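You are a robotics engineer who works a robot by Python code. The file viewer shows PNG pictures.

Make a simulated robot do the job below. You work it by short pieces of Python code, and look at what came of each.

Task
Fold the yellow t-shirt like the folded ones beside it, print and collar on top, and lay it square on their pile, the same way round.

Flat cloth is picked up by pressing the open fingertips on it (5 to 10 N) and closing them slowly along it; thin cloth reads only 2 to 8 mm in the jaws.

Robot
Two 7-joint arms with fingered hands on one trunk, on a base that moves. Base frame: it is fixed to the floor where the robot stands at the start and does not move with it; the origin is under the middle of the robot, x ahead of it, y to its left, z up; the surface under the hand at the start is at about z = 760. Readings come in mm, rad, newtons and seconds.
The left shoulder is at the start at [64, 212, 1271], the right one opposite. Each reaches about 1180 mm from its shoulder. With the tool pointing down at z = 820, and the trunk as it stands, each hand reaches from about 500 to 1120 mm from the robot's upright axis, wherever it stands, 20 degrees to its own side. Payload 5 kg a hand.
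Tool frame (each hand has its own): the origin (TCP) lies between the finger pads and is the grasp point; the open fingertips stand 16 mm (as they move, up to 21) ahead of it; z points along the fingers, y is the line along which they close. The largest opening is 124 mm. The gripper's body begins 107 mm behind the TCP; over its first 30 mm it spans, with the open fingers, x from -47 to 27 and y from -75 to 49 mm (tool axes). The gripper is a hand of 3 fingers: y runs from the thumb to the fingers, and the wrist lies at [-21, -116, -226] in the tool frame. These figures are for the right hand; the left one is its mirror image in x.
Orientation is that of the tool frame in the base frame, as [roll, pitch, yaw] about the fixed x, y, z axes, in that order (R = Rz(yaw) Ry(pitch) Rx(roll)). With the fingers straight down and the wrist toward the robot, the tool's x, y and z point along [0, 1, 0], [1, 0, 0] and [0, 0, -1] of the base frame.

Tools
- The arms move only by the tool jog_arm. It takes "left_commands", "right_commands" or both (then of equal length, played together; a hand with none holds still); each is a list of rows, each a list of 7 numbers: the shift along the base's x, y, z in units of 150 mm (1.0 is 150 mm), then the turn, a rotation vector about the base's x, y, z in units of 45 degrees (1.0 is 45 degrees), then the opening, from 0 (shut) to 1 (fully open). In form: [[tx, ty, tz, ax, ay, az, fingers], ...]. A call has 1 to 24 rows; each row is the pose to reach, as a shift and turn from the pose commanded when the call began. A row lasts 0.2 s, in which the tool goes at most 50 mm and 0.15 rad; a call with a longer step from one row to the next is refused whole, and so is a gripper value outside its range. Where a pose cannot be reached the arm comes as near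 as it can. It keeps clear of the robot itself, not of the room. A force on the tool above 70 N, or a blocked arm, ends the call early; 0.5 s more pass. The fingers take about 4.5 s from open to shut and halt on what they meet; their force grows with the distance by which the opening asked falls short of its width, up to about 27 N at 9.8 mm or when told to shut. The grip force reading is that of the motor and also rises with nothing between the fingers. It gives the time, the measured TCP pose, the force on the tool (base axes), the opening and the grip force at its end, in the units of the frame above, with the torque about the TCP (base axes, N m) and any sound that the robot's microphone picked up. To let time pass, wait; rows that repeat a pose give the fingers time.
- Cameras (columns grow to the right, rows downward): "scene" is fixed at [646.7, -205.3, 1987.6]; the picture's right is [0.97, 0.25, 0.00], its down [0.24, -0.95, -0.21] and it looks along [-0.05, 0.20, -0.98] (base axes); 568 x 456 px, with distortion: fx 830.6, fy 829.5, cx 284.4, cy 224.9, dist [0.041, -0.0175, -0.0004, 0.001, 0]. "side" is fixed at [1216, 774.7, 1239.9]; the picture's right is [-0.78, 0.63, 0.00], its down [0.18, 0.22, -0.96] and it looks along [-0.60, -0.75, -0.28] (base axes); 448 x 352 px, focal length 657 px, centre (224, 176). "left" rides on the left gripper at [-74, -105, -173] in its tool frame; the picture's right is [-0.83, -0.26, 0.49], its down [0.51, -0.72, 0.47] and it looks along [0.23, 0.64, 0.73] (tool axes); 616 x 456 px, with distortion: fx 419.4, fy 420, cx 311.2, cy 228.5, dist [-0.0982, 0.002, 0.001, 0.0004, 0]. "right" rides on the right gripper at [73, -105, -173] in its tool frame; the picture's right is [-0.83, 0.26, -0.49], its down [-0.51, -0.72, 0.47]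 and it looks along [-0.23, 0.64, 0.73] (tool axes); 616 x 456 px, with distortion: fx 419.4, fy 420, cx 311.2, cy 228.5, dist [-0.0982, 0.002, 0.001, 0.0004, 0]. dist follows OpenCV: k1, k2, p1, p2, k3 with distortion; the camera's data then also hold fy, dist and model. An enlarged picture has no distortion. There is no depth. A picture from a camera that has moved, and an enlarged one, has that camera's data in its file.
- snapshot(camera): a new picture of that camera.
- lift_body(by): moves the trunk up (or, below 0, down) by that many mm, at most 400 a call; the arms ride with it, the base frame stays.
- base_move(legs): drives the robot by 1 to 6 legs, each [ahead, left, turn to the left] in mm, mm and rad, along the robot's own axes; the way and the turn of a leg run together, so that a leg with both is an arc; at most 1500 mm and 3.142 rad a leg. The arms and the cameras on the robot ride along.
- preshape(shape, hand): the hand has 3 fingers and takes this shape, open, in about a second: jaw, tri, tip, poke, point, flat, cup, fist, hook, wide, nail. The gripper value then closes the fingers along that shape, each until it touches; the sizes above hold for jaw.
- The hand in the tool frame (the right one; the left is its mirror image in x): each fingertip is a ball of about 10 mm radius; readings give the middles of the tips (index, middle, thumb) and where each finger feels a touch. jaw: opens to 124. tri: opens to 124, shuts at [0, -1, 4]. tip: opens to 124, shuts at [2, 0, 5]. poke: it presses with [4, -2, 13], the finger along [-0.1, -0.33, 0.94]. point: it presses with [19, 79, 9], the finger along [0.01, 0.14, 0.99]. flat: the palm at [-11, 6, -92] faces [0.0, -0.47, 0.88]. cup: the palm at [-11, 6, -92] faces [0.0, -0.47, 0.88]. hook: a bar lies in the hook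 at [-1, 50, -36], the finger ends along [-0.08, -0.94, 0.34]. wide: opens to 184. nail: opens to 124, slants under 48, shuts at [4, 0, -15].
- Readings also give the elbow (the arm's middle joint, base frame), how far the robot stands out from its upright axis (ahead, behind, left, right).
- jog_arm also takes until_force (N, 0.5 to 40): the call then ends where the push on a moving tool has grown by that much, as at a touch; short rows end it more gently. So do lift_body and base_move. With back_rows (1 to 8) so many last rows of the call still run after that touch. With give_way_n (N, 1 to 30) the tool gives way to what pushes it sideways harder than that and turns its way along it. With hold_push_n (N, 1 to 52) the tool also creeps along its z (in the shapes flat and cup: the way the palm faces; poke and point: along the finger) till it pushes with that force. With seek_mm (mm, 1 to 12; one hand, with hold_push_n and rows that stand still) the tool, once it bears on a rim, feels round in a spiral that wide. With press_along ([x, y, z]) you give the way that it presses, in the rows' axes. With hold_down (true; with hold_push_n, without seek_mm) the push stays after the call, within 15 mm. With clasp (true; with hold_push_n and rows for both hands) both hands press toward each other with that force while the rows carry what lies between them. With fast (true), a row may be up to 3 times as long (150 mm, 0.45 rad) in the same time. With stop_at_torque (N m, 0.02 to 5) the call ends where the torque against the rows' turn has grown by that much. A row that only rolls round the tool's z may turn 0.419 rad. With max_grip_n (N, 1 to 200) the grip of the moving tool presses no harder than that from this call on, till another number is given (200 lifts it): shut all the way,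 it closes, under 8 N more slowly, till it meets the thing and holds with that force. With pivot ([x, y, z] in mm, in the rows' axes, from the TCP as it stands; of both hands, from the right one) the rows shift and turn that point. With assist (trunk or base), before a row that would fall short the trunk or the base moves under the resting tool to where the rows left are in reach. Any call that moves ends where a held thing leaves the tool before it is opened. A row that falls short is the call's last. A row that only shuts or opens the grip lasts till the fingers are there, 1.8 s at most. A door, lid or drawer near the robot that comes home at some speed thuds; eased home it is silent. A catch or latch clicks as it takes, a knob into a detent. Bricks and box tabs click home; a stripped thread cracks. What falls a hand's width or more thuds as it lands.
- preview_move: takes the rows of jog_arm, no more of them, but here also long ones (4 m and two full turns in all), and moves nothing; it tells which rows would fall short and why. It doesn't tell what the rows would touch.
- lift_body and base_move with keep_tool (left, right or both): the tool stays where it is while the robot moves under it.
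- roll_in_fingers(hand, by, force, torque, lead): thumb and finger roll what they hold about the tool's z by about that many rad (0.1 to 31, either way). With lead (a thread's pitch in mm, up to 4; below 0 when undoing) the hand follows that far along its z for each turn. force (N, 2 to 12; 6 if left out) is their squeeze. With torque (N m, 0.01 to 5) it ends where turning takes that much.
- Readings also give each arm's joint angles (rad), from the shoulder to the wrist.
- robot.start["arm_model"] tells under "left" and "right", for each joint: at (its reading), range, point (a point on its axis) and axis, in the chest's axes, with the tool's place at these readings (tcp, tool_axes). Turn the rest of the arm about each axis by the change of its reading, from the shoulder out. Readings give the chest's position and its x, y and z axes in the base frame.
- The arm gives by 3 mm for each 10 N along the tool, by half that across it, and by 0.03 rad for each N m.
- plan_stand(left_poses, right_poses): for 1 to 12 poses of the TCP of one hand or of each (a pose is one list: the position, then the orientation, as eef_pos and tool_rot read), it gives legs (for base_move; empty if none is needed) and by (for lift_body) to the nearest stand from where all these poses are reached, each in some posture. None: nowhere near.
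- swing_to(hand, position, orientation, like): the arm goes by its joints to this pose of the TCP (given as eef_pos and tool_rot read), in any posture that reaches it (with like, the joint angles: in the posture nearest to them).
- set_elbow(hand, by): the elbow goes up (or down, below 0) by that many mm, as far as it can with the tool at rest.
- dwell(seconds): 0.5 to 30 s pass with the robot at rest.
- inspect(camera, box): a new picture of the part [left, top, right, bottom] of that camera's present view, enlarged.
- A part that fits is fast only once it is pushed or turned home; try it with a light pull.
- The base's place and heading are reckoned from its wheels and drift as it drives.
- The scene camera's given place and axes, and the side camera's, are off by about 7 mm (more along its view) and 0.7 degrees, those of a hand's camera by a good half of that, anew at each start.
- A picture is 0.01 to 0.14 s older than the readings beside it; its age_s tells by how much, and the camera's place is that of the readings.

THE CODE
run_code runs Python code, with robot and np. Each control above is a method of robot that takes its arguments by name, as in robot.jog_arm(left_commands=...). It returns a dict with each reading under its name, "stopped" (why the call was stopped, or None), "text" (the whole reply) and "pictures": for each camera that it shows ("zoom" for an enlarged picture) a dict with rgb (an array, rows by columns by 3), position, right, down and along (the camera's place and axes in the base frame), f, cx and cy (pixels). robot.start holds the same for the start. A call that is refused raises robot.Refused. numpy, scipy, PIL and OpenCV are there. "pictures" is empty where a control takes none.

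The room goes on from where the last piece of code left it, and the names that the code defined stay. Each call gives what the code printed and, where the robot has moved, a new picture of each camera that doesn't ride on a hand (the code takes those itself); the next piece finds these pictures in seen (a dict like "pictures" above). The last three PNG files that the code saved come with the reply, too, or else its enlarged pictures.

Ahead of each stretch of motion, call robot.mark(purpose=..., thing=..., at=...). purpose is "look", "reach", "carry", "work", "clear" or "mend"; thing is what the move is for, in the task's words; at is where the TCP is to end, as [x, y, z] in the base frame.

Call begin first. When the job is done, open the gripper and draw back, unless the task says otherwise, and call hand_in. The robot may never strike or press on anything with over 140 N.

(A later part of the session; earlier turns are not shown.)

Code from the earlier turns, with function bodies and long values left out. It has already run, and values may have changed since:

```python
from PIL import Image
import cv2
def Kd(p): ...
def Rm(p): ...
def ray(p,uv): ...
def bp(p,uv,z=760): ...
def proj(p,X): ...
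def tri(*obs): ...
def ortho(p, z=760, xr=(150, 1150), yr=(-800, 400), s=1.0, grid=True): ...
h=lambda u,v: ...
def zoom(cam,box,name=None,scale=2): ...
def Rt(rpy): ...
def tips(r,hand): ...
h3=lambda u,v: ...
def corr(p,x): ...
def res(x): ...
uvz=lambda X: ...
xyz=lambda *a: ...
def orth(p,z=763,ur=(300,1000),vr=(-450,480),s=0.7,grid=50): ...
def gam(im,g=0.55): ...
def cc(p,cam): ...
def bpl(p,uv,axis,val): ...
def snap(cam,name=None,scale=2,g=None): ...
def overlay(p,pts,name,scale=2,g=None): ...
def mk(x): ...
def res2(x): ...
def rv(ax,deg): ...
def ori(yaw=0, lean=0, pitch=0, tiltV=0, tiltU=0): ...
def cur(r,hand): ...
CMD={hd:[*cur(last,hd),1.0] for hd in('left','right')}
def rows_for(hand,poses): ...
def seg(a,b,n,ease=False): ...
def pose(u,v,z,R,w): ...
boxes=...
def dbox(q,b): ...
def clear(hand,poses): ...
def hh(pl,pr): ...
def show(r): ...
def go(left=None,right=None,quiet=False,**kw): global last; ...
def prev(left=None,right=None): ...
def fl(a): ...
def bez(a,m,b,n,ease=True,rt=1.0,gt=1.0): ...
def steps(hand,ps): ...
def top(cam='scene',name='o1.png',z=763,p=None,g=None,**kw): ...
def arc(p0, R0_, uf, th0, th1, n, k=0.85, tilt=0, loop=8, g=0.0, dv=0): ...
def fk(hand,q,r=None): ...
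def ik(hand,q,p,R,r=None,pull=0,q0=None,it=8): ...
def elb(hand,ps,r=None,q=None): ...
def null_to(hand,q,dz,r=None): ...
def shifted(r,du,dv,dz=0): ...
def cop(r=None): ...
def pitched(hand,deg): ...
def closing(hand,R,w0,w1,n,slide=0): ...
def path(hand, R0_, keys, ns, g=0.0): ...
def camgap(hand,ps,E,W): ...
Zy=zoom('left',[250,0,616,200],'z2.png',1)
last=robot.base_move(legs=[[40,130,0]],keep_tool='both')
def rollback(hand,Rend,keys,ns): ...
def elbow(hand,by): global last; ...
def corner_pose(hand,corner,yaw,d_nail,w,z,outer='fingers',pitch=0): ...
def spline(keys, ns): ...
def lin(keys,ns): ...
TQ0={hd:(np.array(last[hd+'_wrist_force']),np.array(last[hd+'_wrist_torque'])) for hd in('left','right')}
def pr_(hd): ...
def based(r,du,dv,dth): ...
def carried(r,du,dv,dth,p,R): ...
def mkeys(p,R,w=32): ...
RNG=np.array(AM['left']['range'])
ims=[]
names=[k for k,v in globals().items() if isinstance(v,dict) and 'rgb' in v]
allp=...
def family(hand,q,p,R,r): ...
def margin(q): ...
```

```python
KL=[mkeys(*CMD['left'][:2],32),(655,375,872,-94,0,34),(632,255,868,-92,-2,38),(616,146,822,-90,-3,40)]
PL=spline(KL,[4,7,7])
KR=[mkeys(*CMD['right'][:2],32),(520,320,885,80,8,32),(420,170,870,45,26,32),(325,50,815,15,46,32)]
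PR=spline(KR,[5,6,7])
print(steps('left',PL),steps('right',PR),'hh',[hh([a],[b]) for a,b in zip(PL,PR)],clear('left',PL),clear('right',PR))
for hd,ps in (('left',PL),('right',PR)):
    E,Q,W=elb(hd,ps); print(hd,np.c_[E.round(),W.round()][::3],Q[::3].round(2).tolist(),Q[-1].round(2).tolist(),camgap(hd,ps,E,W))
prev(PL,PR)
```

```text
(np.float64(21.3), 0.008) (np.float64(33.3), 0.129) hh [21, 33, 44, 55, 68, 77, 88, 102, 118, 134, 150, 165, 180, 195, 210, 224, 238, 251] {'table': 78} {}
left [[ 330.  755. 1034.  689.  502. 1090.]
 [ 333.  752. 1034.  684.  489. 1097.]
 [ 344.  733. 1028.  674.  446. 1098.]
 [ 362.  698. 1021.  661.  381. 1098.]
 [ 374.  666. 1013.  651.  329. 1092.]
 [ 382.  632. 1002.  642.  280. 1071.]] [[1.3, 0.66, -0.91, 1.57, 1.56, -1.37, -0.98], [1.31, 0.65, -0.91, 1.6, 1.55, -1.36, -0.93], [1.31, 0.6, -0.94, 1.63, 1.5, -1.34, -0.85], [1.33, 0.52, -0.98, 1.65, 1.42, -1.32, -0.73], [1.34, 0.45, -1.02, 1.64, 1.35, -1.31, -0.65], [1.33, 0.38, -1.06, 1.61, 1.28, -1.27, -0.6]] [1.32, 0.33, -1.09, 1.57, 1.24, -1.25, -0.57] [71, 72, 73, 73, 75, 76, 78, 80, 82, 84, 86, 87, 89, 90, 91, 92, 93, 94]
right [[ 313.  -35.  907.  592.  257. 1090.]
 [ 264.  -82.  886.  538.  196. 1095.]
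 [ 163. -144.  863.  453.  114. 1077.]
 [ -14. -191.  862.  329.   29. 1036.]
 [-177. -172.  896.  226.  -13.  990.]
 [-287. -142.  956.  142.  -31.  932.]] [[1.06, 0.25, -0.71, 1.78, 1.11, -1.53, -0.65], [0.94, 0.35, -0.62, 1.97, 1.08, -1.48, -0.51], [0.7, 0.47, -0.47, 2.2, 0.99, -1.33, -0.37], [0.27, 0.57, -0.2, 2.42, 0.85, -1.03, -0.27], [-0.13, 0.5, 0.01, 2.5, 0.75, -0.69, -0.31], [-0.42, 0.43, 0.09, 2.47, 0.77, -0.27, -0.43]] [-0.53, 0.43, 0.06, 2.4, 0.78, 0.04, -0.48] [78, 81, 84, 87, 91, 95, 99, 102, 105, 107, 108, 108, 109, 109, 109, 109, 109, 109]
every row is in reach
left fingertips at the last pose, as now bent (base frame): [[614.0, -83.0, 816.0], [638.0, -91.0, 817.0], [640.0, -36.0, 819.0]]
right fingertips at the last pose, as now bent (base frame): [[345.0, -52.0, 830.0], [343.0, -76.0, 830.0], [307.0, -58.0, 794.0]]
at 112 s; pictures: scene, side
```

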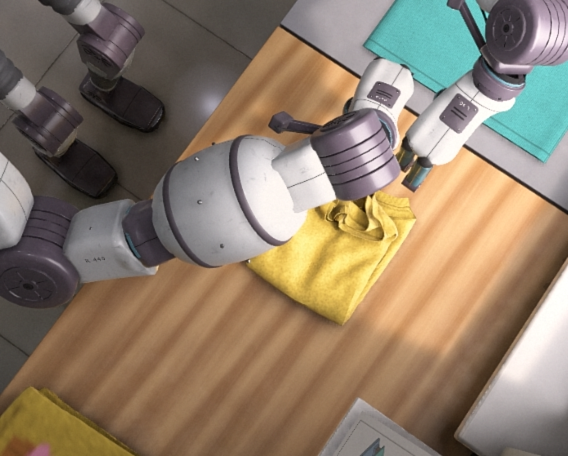

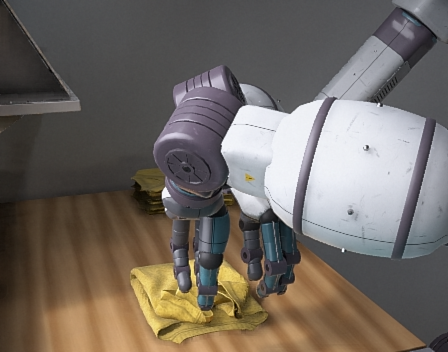

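```python
KR=[mkeys(*CMD['right'][:2],32),(520,325,872,80,6,32),(425,185,845,45,20,32),(318,70,775,8,34,32)]
PR=spline(KR,[5,6,7])
def lowest(hand,ps):
    o=[]
    for p,R,g in ps:
        T=[uvz(p+R@np.array(a,float)) for a in ([9,26,5],[-16,26,5],[0,-27,4])]
        o.append(round(min(dbox(t,boxes['table'])-10 for t in T)))
    return o
print(steps('right',PR),lowest('right',PR),clear('right',PR))
E,Q,W=elb('right',PR); print(np.c_[E.round(),W.round()][::3],Q[::3].round(2).tolist(),Q[-1].round(2).tolist(),Q[:,3].max())
```

```text
(np.float64(31.4), 0.122) [90, 92, 93, 94, 93, 91, 87, 81, 75, 67, 60, 52, 43, 33, 24, 24, 25, 16] {'table': 52}
[[ 313.  -34.  907.  591.  259. 1088.]
 [ 265.  -79.  886.  539.  205. 1087.]
 [ 174. -137.  863.  459.  132. 1070.]
 [  15. -186.  859.  345.   54. 1031.]
 [-145. -166.  878.  242.   19.  988.]
 [-280.  -86.  920.  152.   11.  936.]] [[1.06, 0.25, -0.71, 1.77, 1.1, -1.52, -0.65], [0.94, 0.34, -0.64, 1.95, 1.05, -1.48, -0.51], [0.73, 0.46, -0.52, 2.17, 0.95, -1.36, -0.35], [0.34, 0.56, -0.3, 2.38, 0.77, -1.1, -0.21], [-0.05, 0.5, -0.1, 2.49, 0.55, -0.83, -0.15], [-0.35, 0.31, 0.01, 2.49, 0.38, -0.52, -0.16]] [-0.49, 0.15, 0.05, 2.44, 0.3, -0.29, -0.18] 2.499238724060072
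at 112 s; pictures: none, as the robot has not moved
```

```python
BM=(-130,-150,-15)
s=based(last,*BM)
Lend=[pose(335,-262,850,ori(3,0,0),30),pose(420,-262,850,ori(3,0,20),30),pose(300,-262,900,ori(3,0,0),30)]
for mid,end in [((440,190,850,45,24,32),(365,85,822,10,40,32)),((450,190,850,45,28,32),(365,85,822,10,46,32)),((450,200,850,45,30,32),(345,95,815,10,50,32))]:
    KR=[mkeys(*CMD['right'][:2],32),(525,325,872,78,9,32),mid,end]
    PR=spline(KR,[5,6,7]); E,Q,W=elb('right',PR)
    pe=carried(last,*BM,*PR[-1][:2])
    print(steps('right',PR),min(lowest('right',PR)),clear('right',PR),Q[:,3].max().round(2),E[:,1].min().round(),E[-1].round(),Q[-1].round(2).tolist())
    print('   after base',uvz(pe[0]),'elbow',uvz(carried(last,*BM,xyz(E[-1]),np.eye(3))[0]),[hh([a],[pe]) for a in Lend])
```

```text
(np.float64(29.6), 0.114) 30 {'table': 63} 2.48 -175.0 [-303.  -11.  917.] [-0.38, 0.15, 0.04, 2.47, 0.39, -0.33, -0.27]
   after base [ 172.1 -166.2  822. ] elbow [-497.9  -86.5  917.3] [98, 68, 94]
(np.float64(28.5), 0.121) 28 {'table': 57} 2.44 -171.0 [-310.  -24.  926.] [-0.41, 0.17, 0.03, 2.42, 0.55, -0.15, -0.42]
   after base [ 172.1 -166.2  822. ] elbow [-507.8  -97.1  926.4] [104, 78, 99]
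(np.float64(26.5), 0.125) 27 {'table': 55} 2.43 -164.0 [-323.  -50.  947.] [-0.46, 0.23, -0.04, 2.38, 0.61, 0.05, -0.49]
   after base [ 155.4 -151.4  815. ] elbow [-527.7 -118.3  947.5] [131, 103, 126]
at 112 s; pictures: none, as the robot has not moved
```

```python
KR=[mkeys(*CMD['right'][:2],32),(525,325,874,78,9,32),(450,190,858,45,28,32),(365,85,830,10,44,32)]
PR=spline(KR,[5,6,7])
print(steps('right',PR),min(lowest('right',PR)),hh(PL,PR))
robot.mark(purpose='reach',thing='yellow t-shirt (its folded end)',at=[float(x) for x in PL[-1][0]])
r=go(PL,PR)
Pl=snap('left','o1.png',g=0.8); Pr=snap('right','o2.png',g=0.8); Zs=zoom('side',(110,200,310,352),'o3.png')
```

```text
(np.float64(28.3), 0.121) 37 21
t 115.7 stopped: None
left [616.1 147.3 821.7] err [ 0.1  1.3 -0.3] 0.3 F [ 0.2 -0.2  0.1] w 39.6 gf 0.0 elbow [382.7 608.7 991.8]
   tips [[-8.9, 29.5, 4.3], [15.9, 30.1, 5.1], [-0.4, -31.1, 4.6]] q [1.314, 0.328, -1.08, 1.571, 1.237, -1.251, -0.578]
right [364.7  84.2 830.2] err [-0.3 -0.8  0.2] 0.1 F [ 0.  -0.4  0.1] w 31.2 gf 0.1 elbow [-310.2  -11.5  924.1]
   tips [[8.6, 25.1, 5.5], [-14.7, 24.6, 4.9], [-0.7, -26.6, 4.3]] q [-0.401, 0.145, 0.045, 2.454, 0.525, -0.227, -0.4]
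   left joints allow a turn about the tool's z of : [2.618, -2.094]
   right joints allow a turn about the tool's z of : [0.175, -2.269]
at 116 s; pictures: scene, side, o1.png, o2.png, o3.png
```

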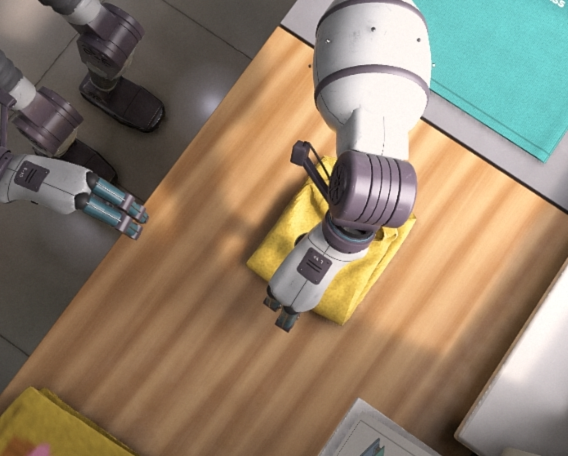

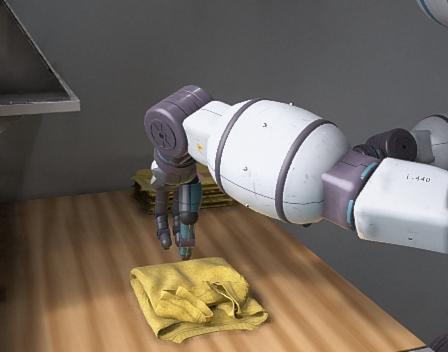

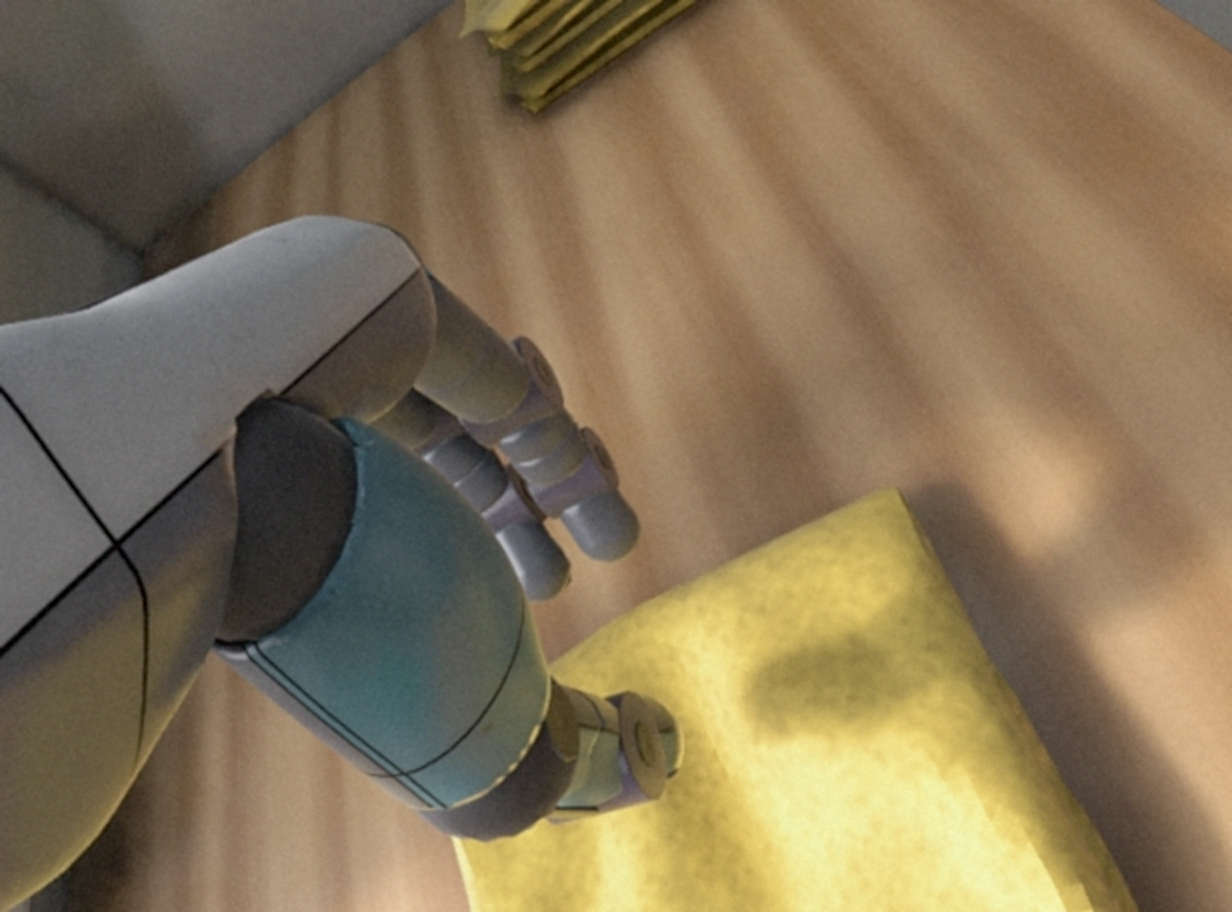

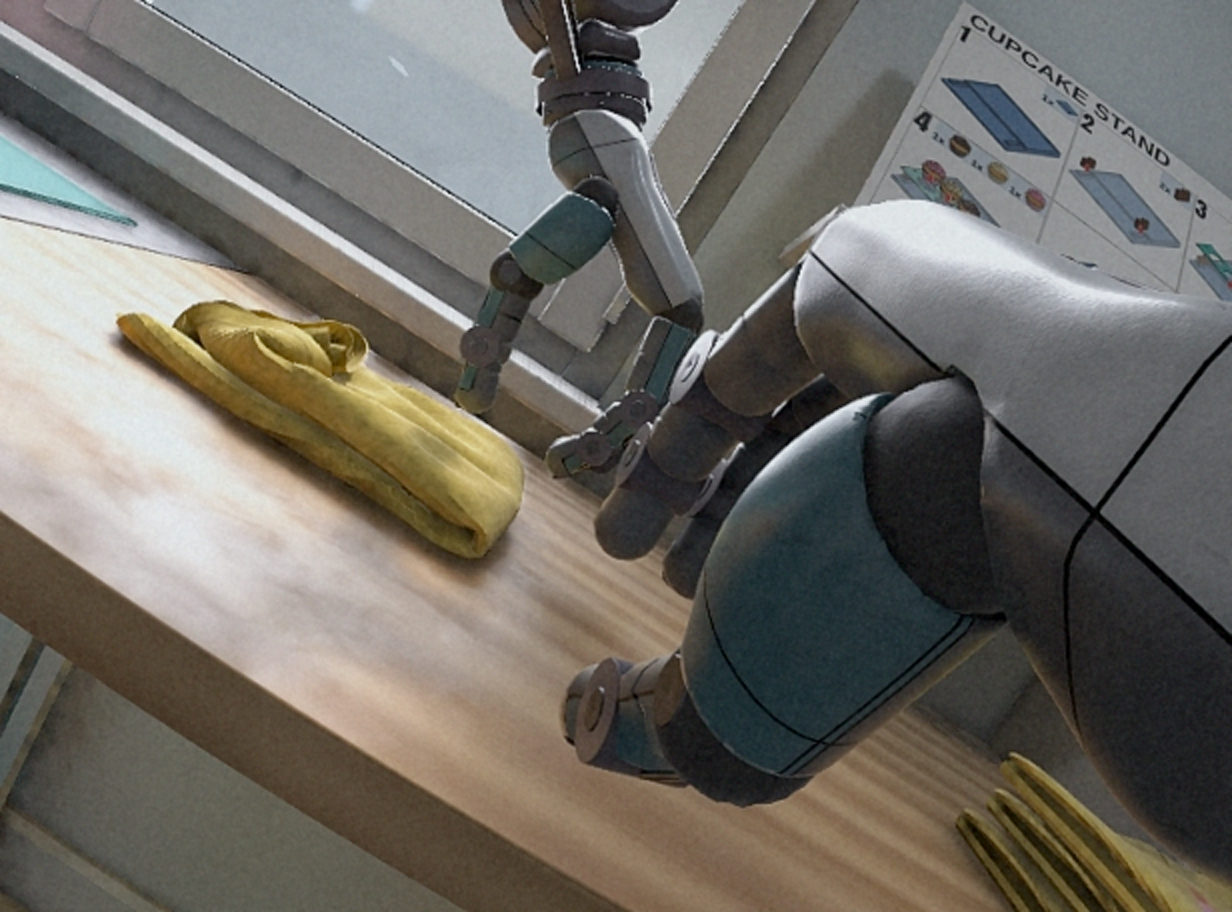

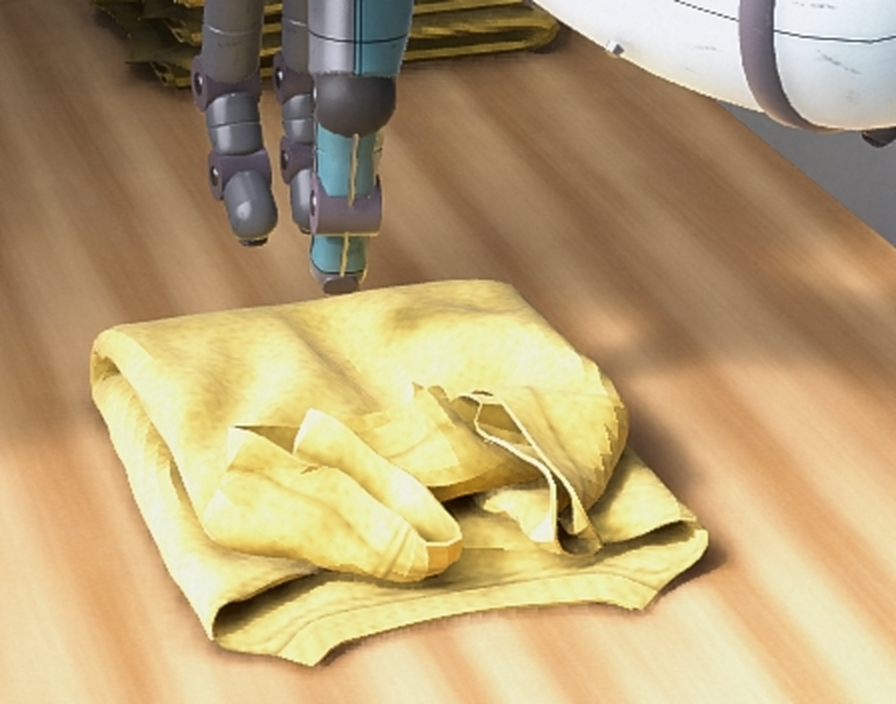

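```python
Zr=zoom('right',(40,110,300,300),'o1.png')
top('left','o2.png',z=771,p=Pl,ur=(500,730),vr=(70,260),s=0.25,grid=10)
cl=cc(Pl,'left')
for q in [(555,662),(640,606),(760,546),(897,489)]: print(bpl(cl,h(*q),2,771),bpl(cl,h(*q),2,777))
cr=cc(Pr,'right')
for q in [(483,558),(524,480),(505,535),(490,425)]: print(q,bpl(cr,h(*q),0,535),bpl(cr,h(*q),0,617))
print([uvz(cur(last,'left')[0]+cur(last,'left')[1]@np.array(t)) for t in last['left_fingertips']])
print(bpl(cr,h(476,395),0,616),bpl(cr,h(562,458),0,607))
```

```text
[656.5 120.6 771. ] [653.4 123.9 777. ]
[621.6 117.6 771. ] [619.5 120.9 777. ]
[577.8 119.6 771. ] [576.8 122.8 777. ]
[533.3 125.3 771. ] [533.5 128.4 777. ]
(483, 558) [535.  129.  770.8] [617.  130.5 746.9]
(524, 480) [535.  131.9 812.3] [617.  134.  797.3]
(505, 535) [535.  126.  785.6] [617.  126.8 765. ]
(490, 425) [535.  158.3 825.5] [617.  166.1 813.4]
[array([607.2, 118.1, 816. ]), array([632. , 117.5, 815.1]), array([615.7, 178.6, 818.6])]
[616.  181.2 823.6] [607.  122.6 820.5]
at 116 s; pictures: o1.png, o2.png
```

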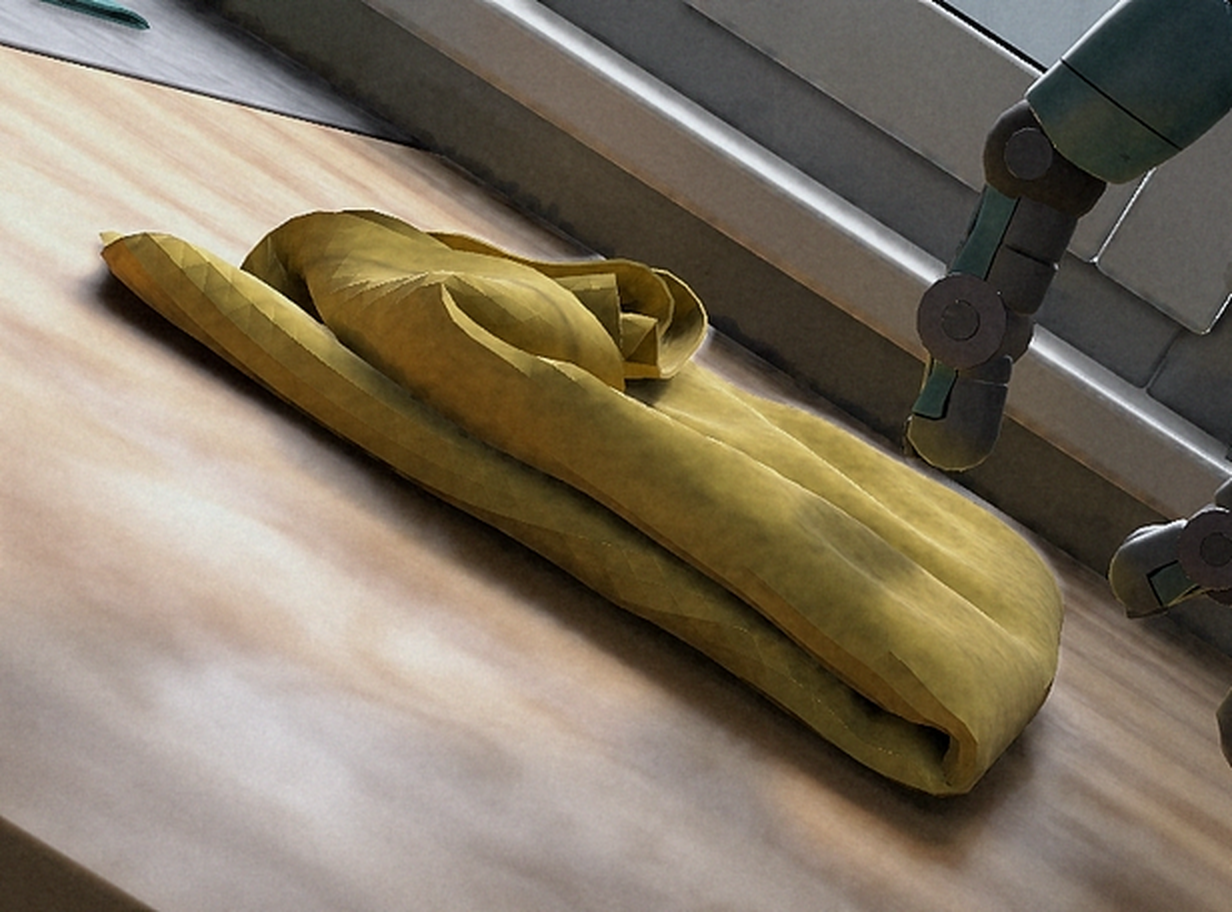

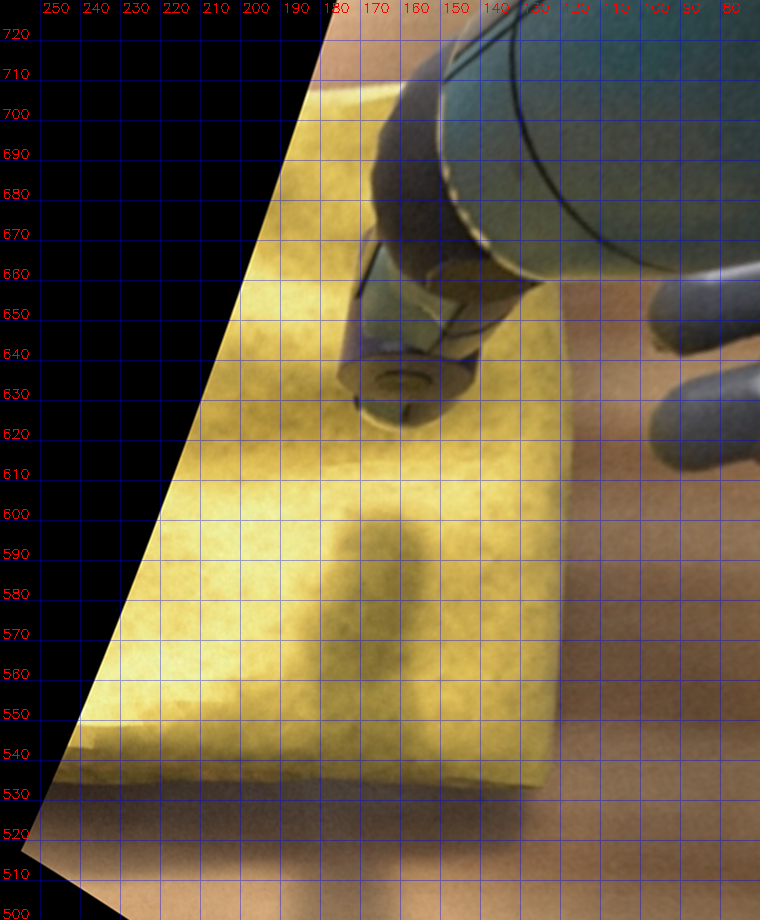

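```python
for hd in ('left','right'): TQ0[hd]=(np.array(last[hd+'_wrist_force']),np.array(last[hd+'_wrist_torque']))
RL=ori(-90,0,-3)
pl=[pose(616,139,808,RL,40),pose(616,136,795,RL,40),pose(616,136,785,RL,40),pose(616,136,779,RL,40)]
robot.mark(purpose='reach',thing='yellow t-shirt (its folded end)',at=[float(x) for x in xyz(616,136,774)])
r=go(pl,None,quiet=True); print(uvz(r['left_eef_pos']),r['left_wrist_force'])
r=go([pl[-1]]*3,None,hold_push_n=8)
cop()
Pl=snap('left','o1.png',g=0.8); Zr=zoom('right',(150,170,330,305),'o2.png')
```

```text
[616.7 137.2 779.6] [0.4, 0.1, 1.5]
t 118.1 stopped: None
left [616.3 137.3 777.7] err [0. 0. 0.] 0.2 F [ 0.6 -0.3  6.2] w 40.8 gf 0.0 elbow [377.1 597.5 980.2]
   tips [[-8.9, 29.5, 4.3], [15.9, 30.1, 5.1], [1.3, -30.6, 2.7]] q [1.288, 0.304, -1.119, 1.506, 1.216, -1.194, -0.616]
right [364.2  84.3 831.2] err [-0.8 -0.7  1.2] 0.2 F [-0.1  0.2  0.2] w 31.2 gf 0.0 elbow [-310.3  -11.8  923.9]
   tips [[8.6, 25.1, 5.5], [-14.7, 24.6, 4.9], [-0.7, -26.6, 4.3]] q [-0.401, 0.145, 0.047, 2.454, 0.525, -0.23, -0.4]
   left_mean force : [0.55, -0.51, 4.4]
   right_mean force : [0.03, 0.06, 0.22]
   left joints allow a turn about the tool's z of : [2.618, -2.443]
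left F tool [ 0.5 -0.2 -6.1] centre of push x,y -11.6 -25.4
at 119 s; pictures: scene, side, o1.png, o2.png
```

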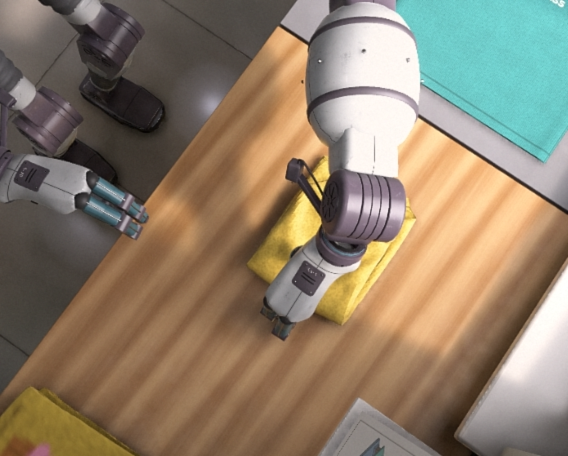

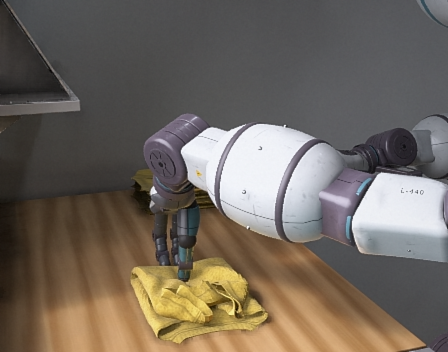

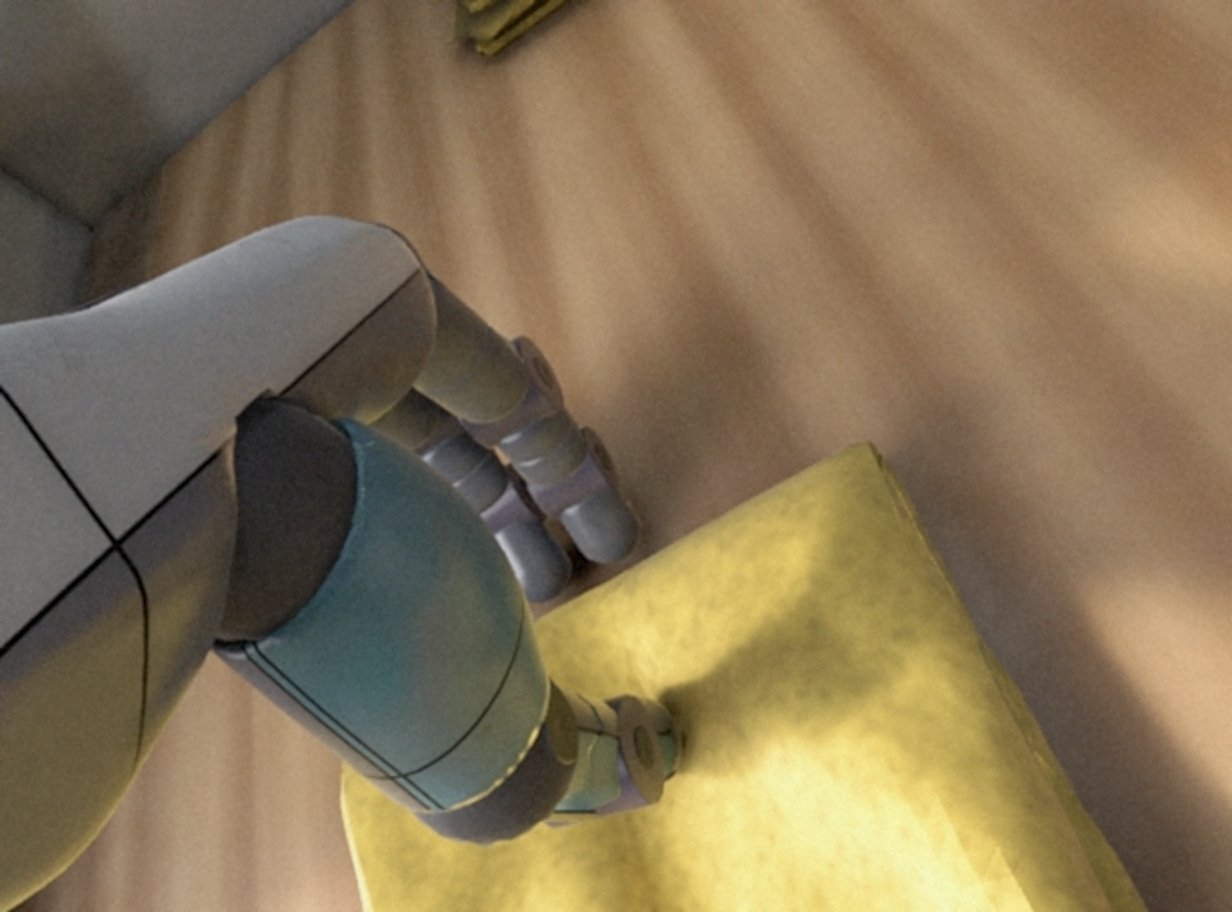

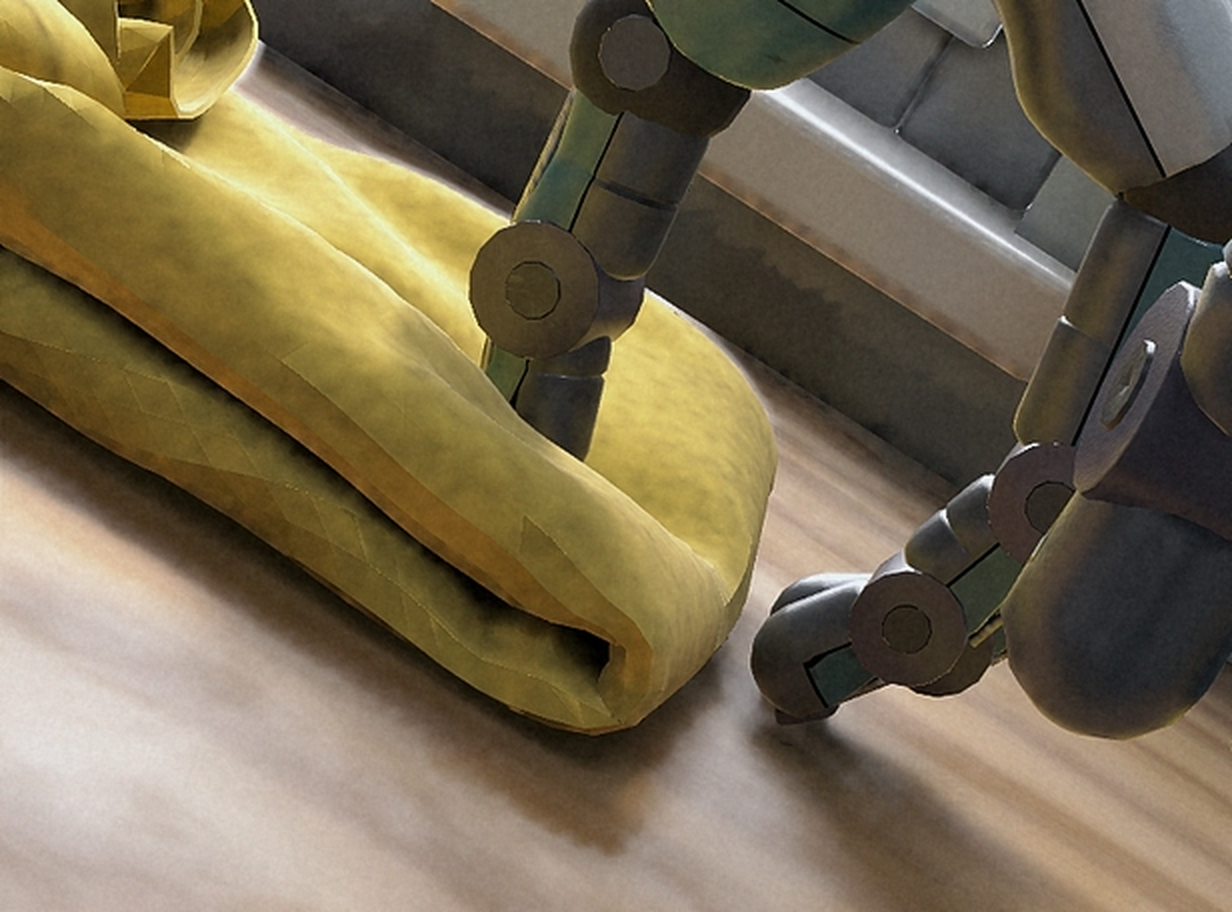

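```python
p=uvz(CMD['left'][0])
pl=[pose(616,136+d,p[2],ori(-90,0,a),w) for d,a,w in [(0.5,-5.5,40),(2,-7,37),(5,-8,31),(8,-9,25),(10.5,-10,20)]]
robot.mark(purpose='work',thing='yellow t-shirt (pinch the folded end)',at=[float(x) for x in pl[-1][0]])
r=go(pl,None,hold_push_n=7)
cop()
Pl=snap('left','o1.png',g=0.8); Zr=zoom('right',(150,170,330,305),'o2.png')
```

```text
t 120.7 stopped: None
left [616.3 147.  774.5] err [0. 0. 0.] 0.1 F [0.2 0.5 1.8] w 19.0 gf 10.8 elbow [388.7 587.6 992.1]
   tips [[-7.7, 13.6, 3.0], [15.7, 14.8, 1.4], [-2.6, -7.4, -1.1]] q [1.328, 0.284, -1.164, 1.496, 1.164, -1.271, -0.56]
right [364.5  84.4 831.4] err [-0.5 -0.6  1.4] 0.2 F [0.1 0.1 0.2] w 31.2 gf 0.1 elbow [-309.3  -11.3  924.1]
   tips [[8.6, 25.1, 5.5], [-14.7, 24.6, 4.9], [-0.7, -26.6, 4.3]] q [-0.401, 0.145, 0.047, 2.456, 0.525, -0.23, -0.4]
   left joints allow a turn about the tool's z of : [2.618, -2.443]
left F tool [-0.  -0.9 -1.6] centre of push x,y -5.2 72.0
at 122 s; pictures: scene, side, o1.png, o2.png
```

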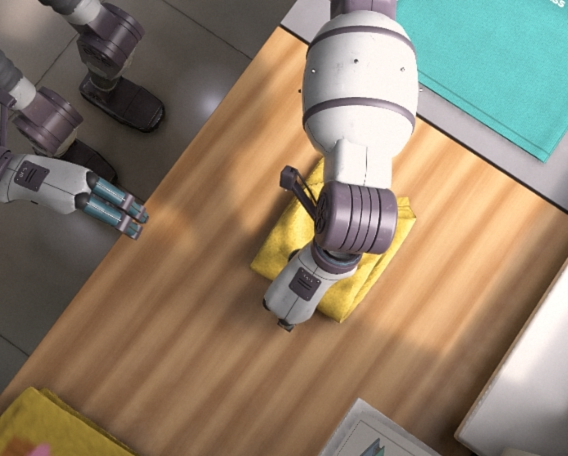

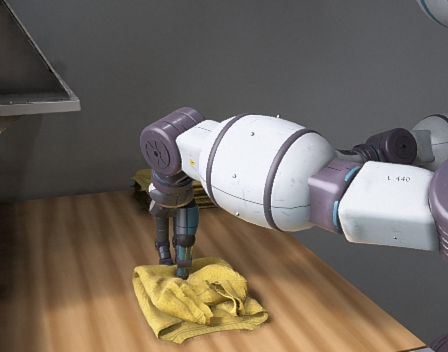

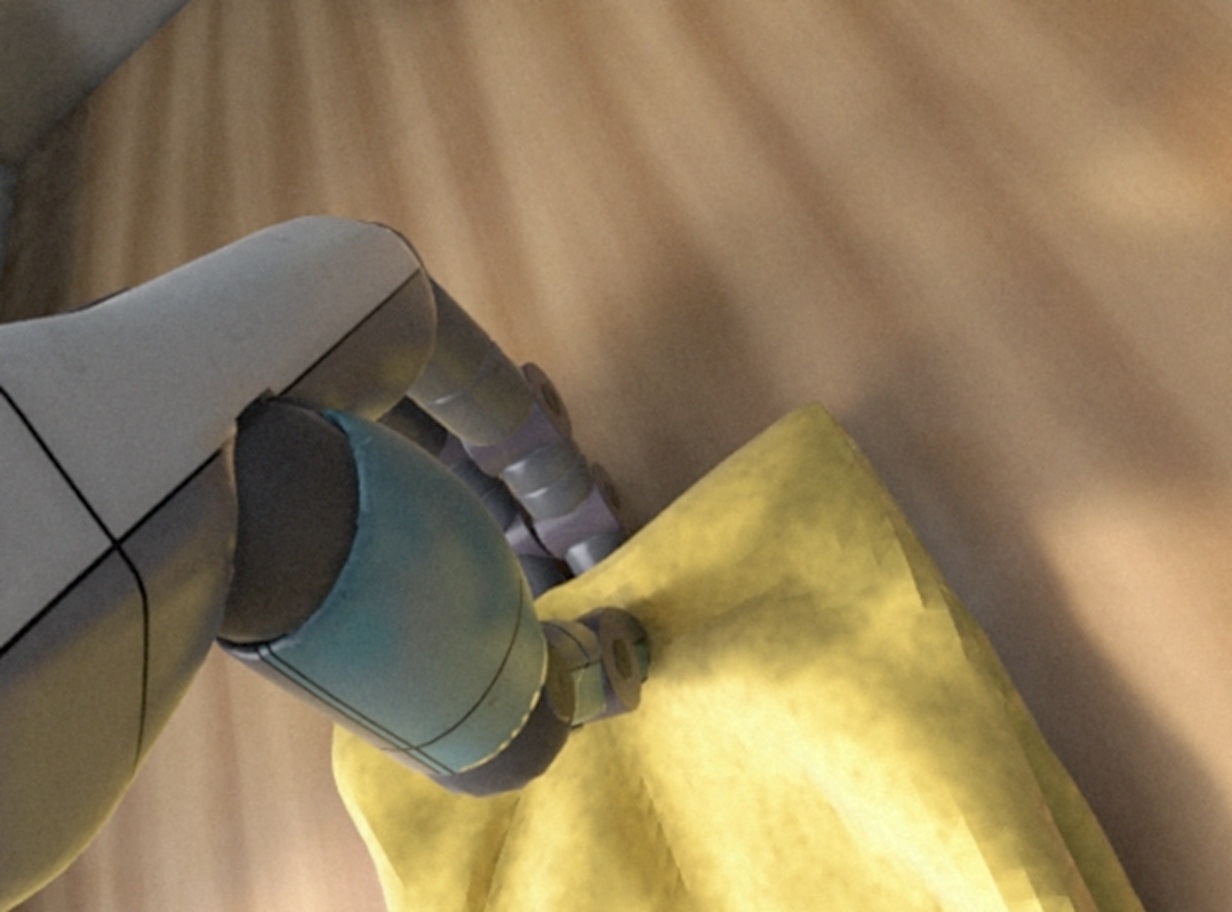

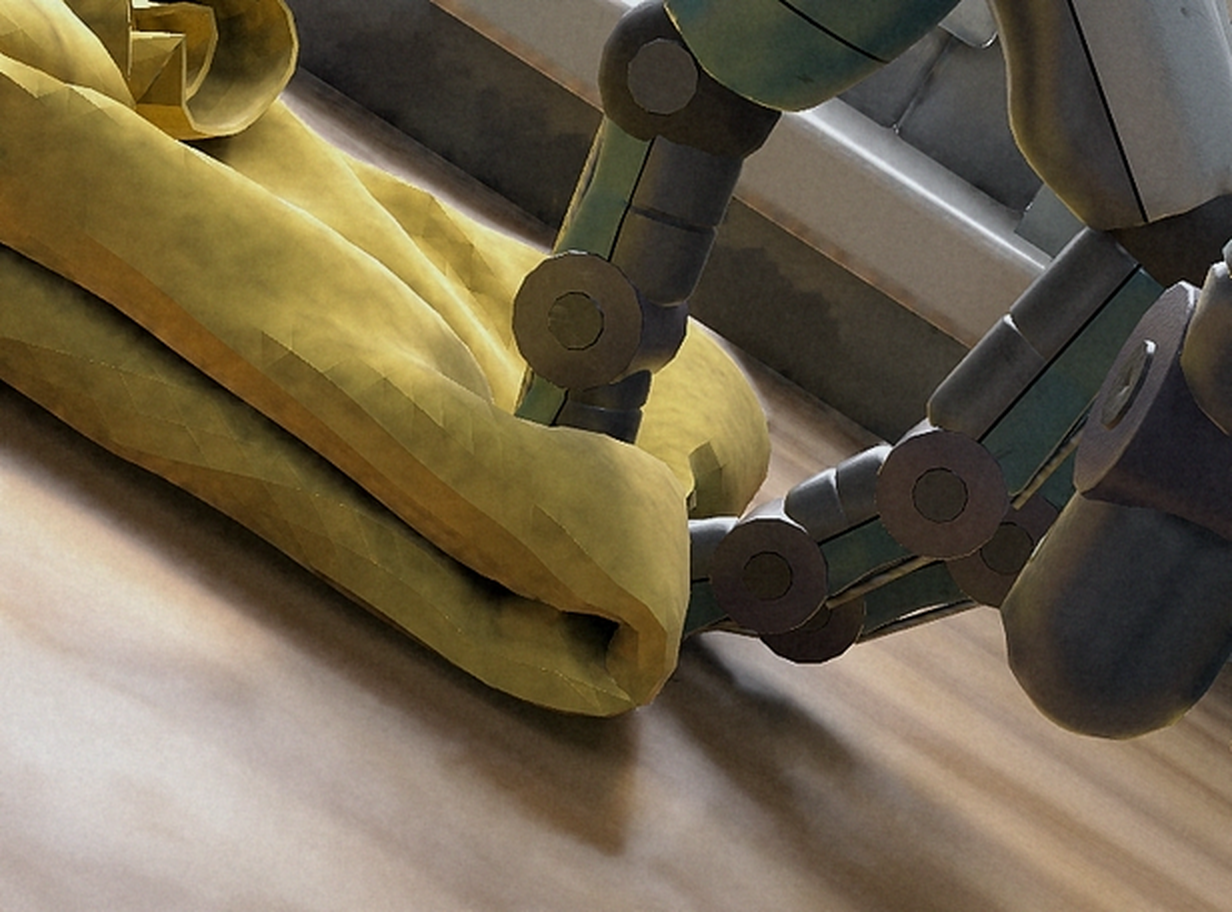

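```python
RL=CMD['left'][1]
pl=closing('left',RL,20,0,3); pl+=[pl[-1]]*1
r=go(pl,None,hold_push_n=4)
Pl=snap('left','o1.png',g=0.8); Zr=zoom('right',(150,170,330,305),'o2.png'); zoom('scene',(230,230,360,345),'o3.png')
```

```text
t 127.6 stopped: None
left [615.9 147.1 775.3] err [0. 0. 0.] 0.3 F [0.2 0.8 4.6] w 4.4 gf 26.8 elbow [389.1 586.5 992. ]
   tips [[-7.5, 11.6, 4.1], [14.7, 8.4, 3.0], [-0.8, -8.3, 2.0]] q [1.33, 0.284, -1.164, 1.494, 1.166, -1.276, -0.559]
right [364.3  84.4 831.2] err [-0.7 -0.6  1.2] 0.2 F [-0.   0.1  0.3] w 31.2 gf 0.2 elbow [-309.3  -11.3  924.1]
   tips [[8.6, 25.1, 5.5], [-14.7, 24.6, 4.9], [-0.7, -26.6, 4.3]] q [-0.401, 0.145, 0.047, 2.456, 0.525, -0.23, -0.4]
   left_mean force : [0.06, 0.22, 4.04]
   left_touch : [[-13.2, 10.7, 16.1], None, None]
   right_mean force : [0.01, 0.09, 0.18]
   left joints allow a turn about the tool's z of : [2.618, -2.443]
at 129 s; pictures: scene, side, o1.png, o2.png, o3.png
```

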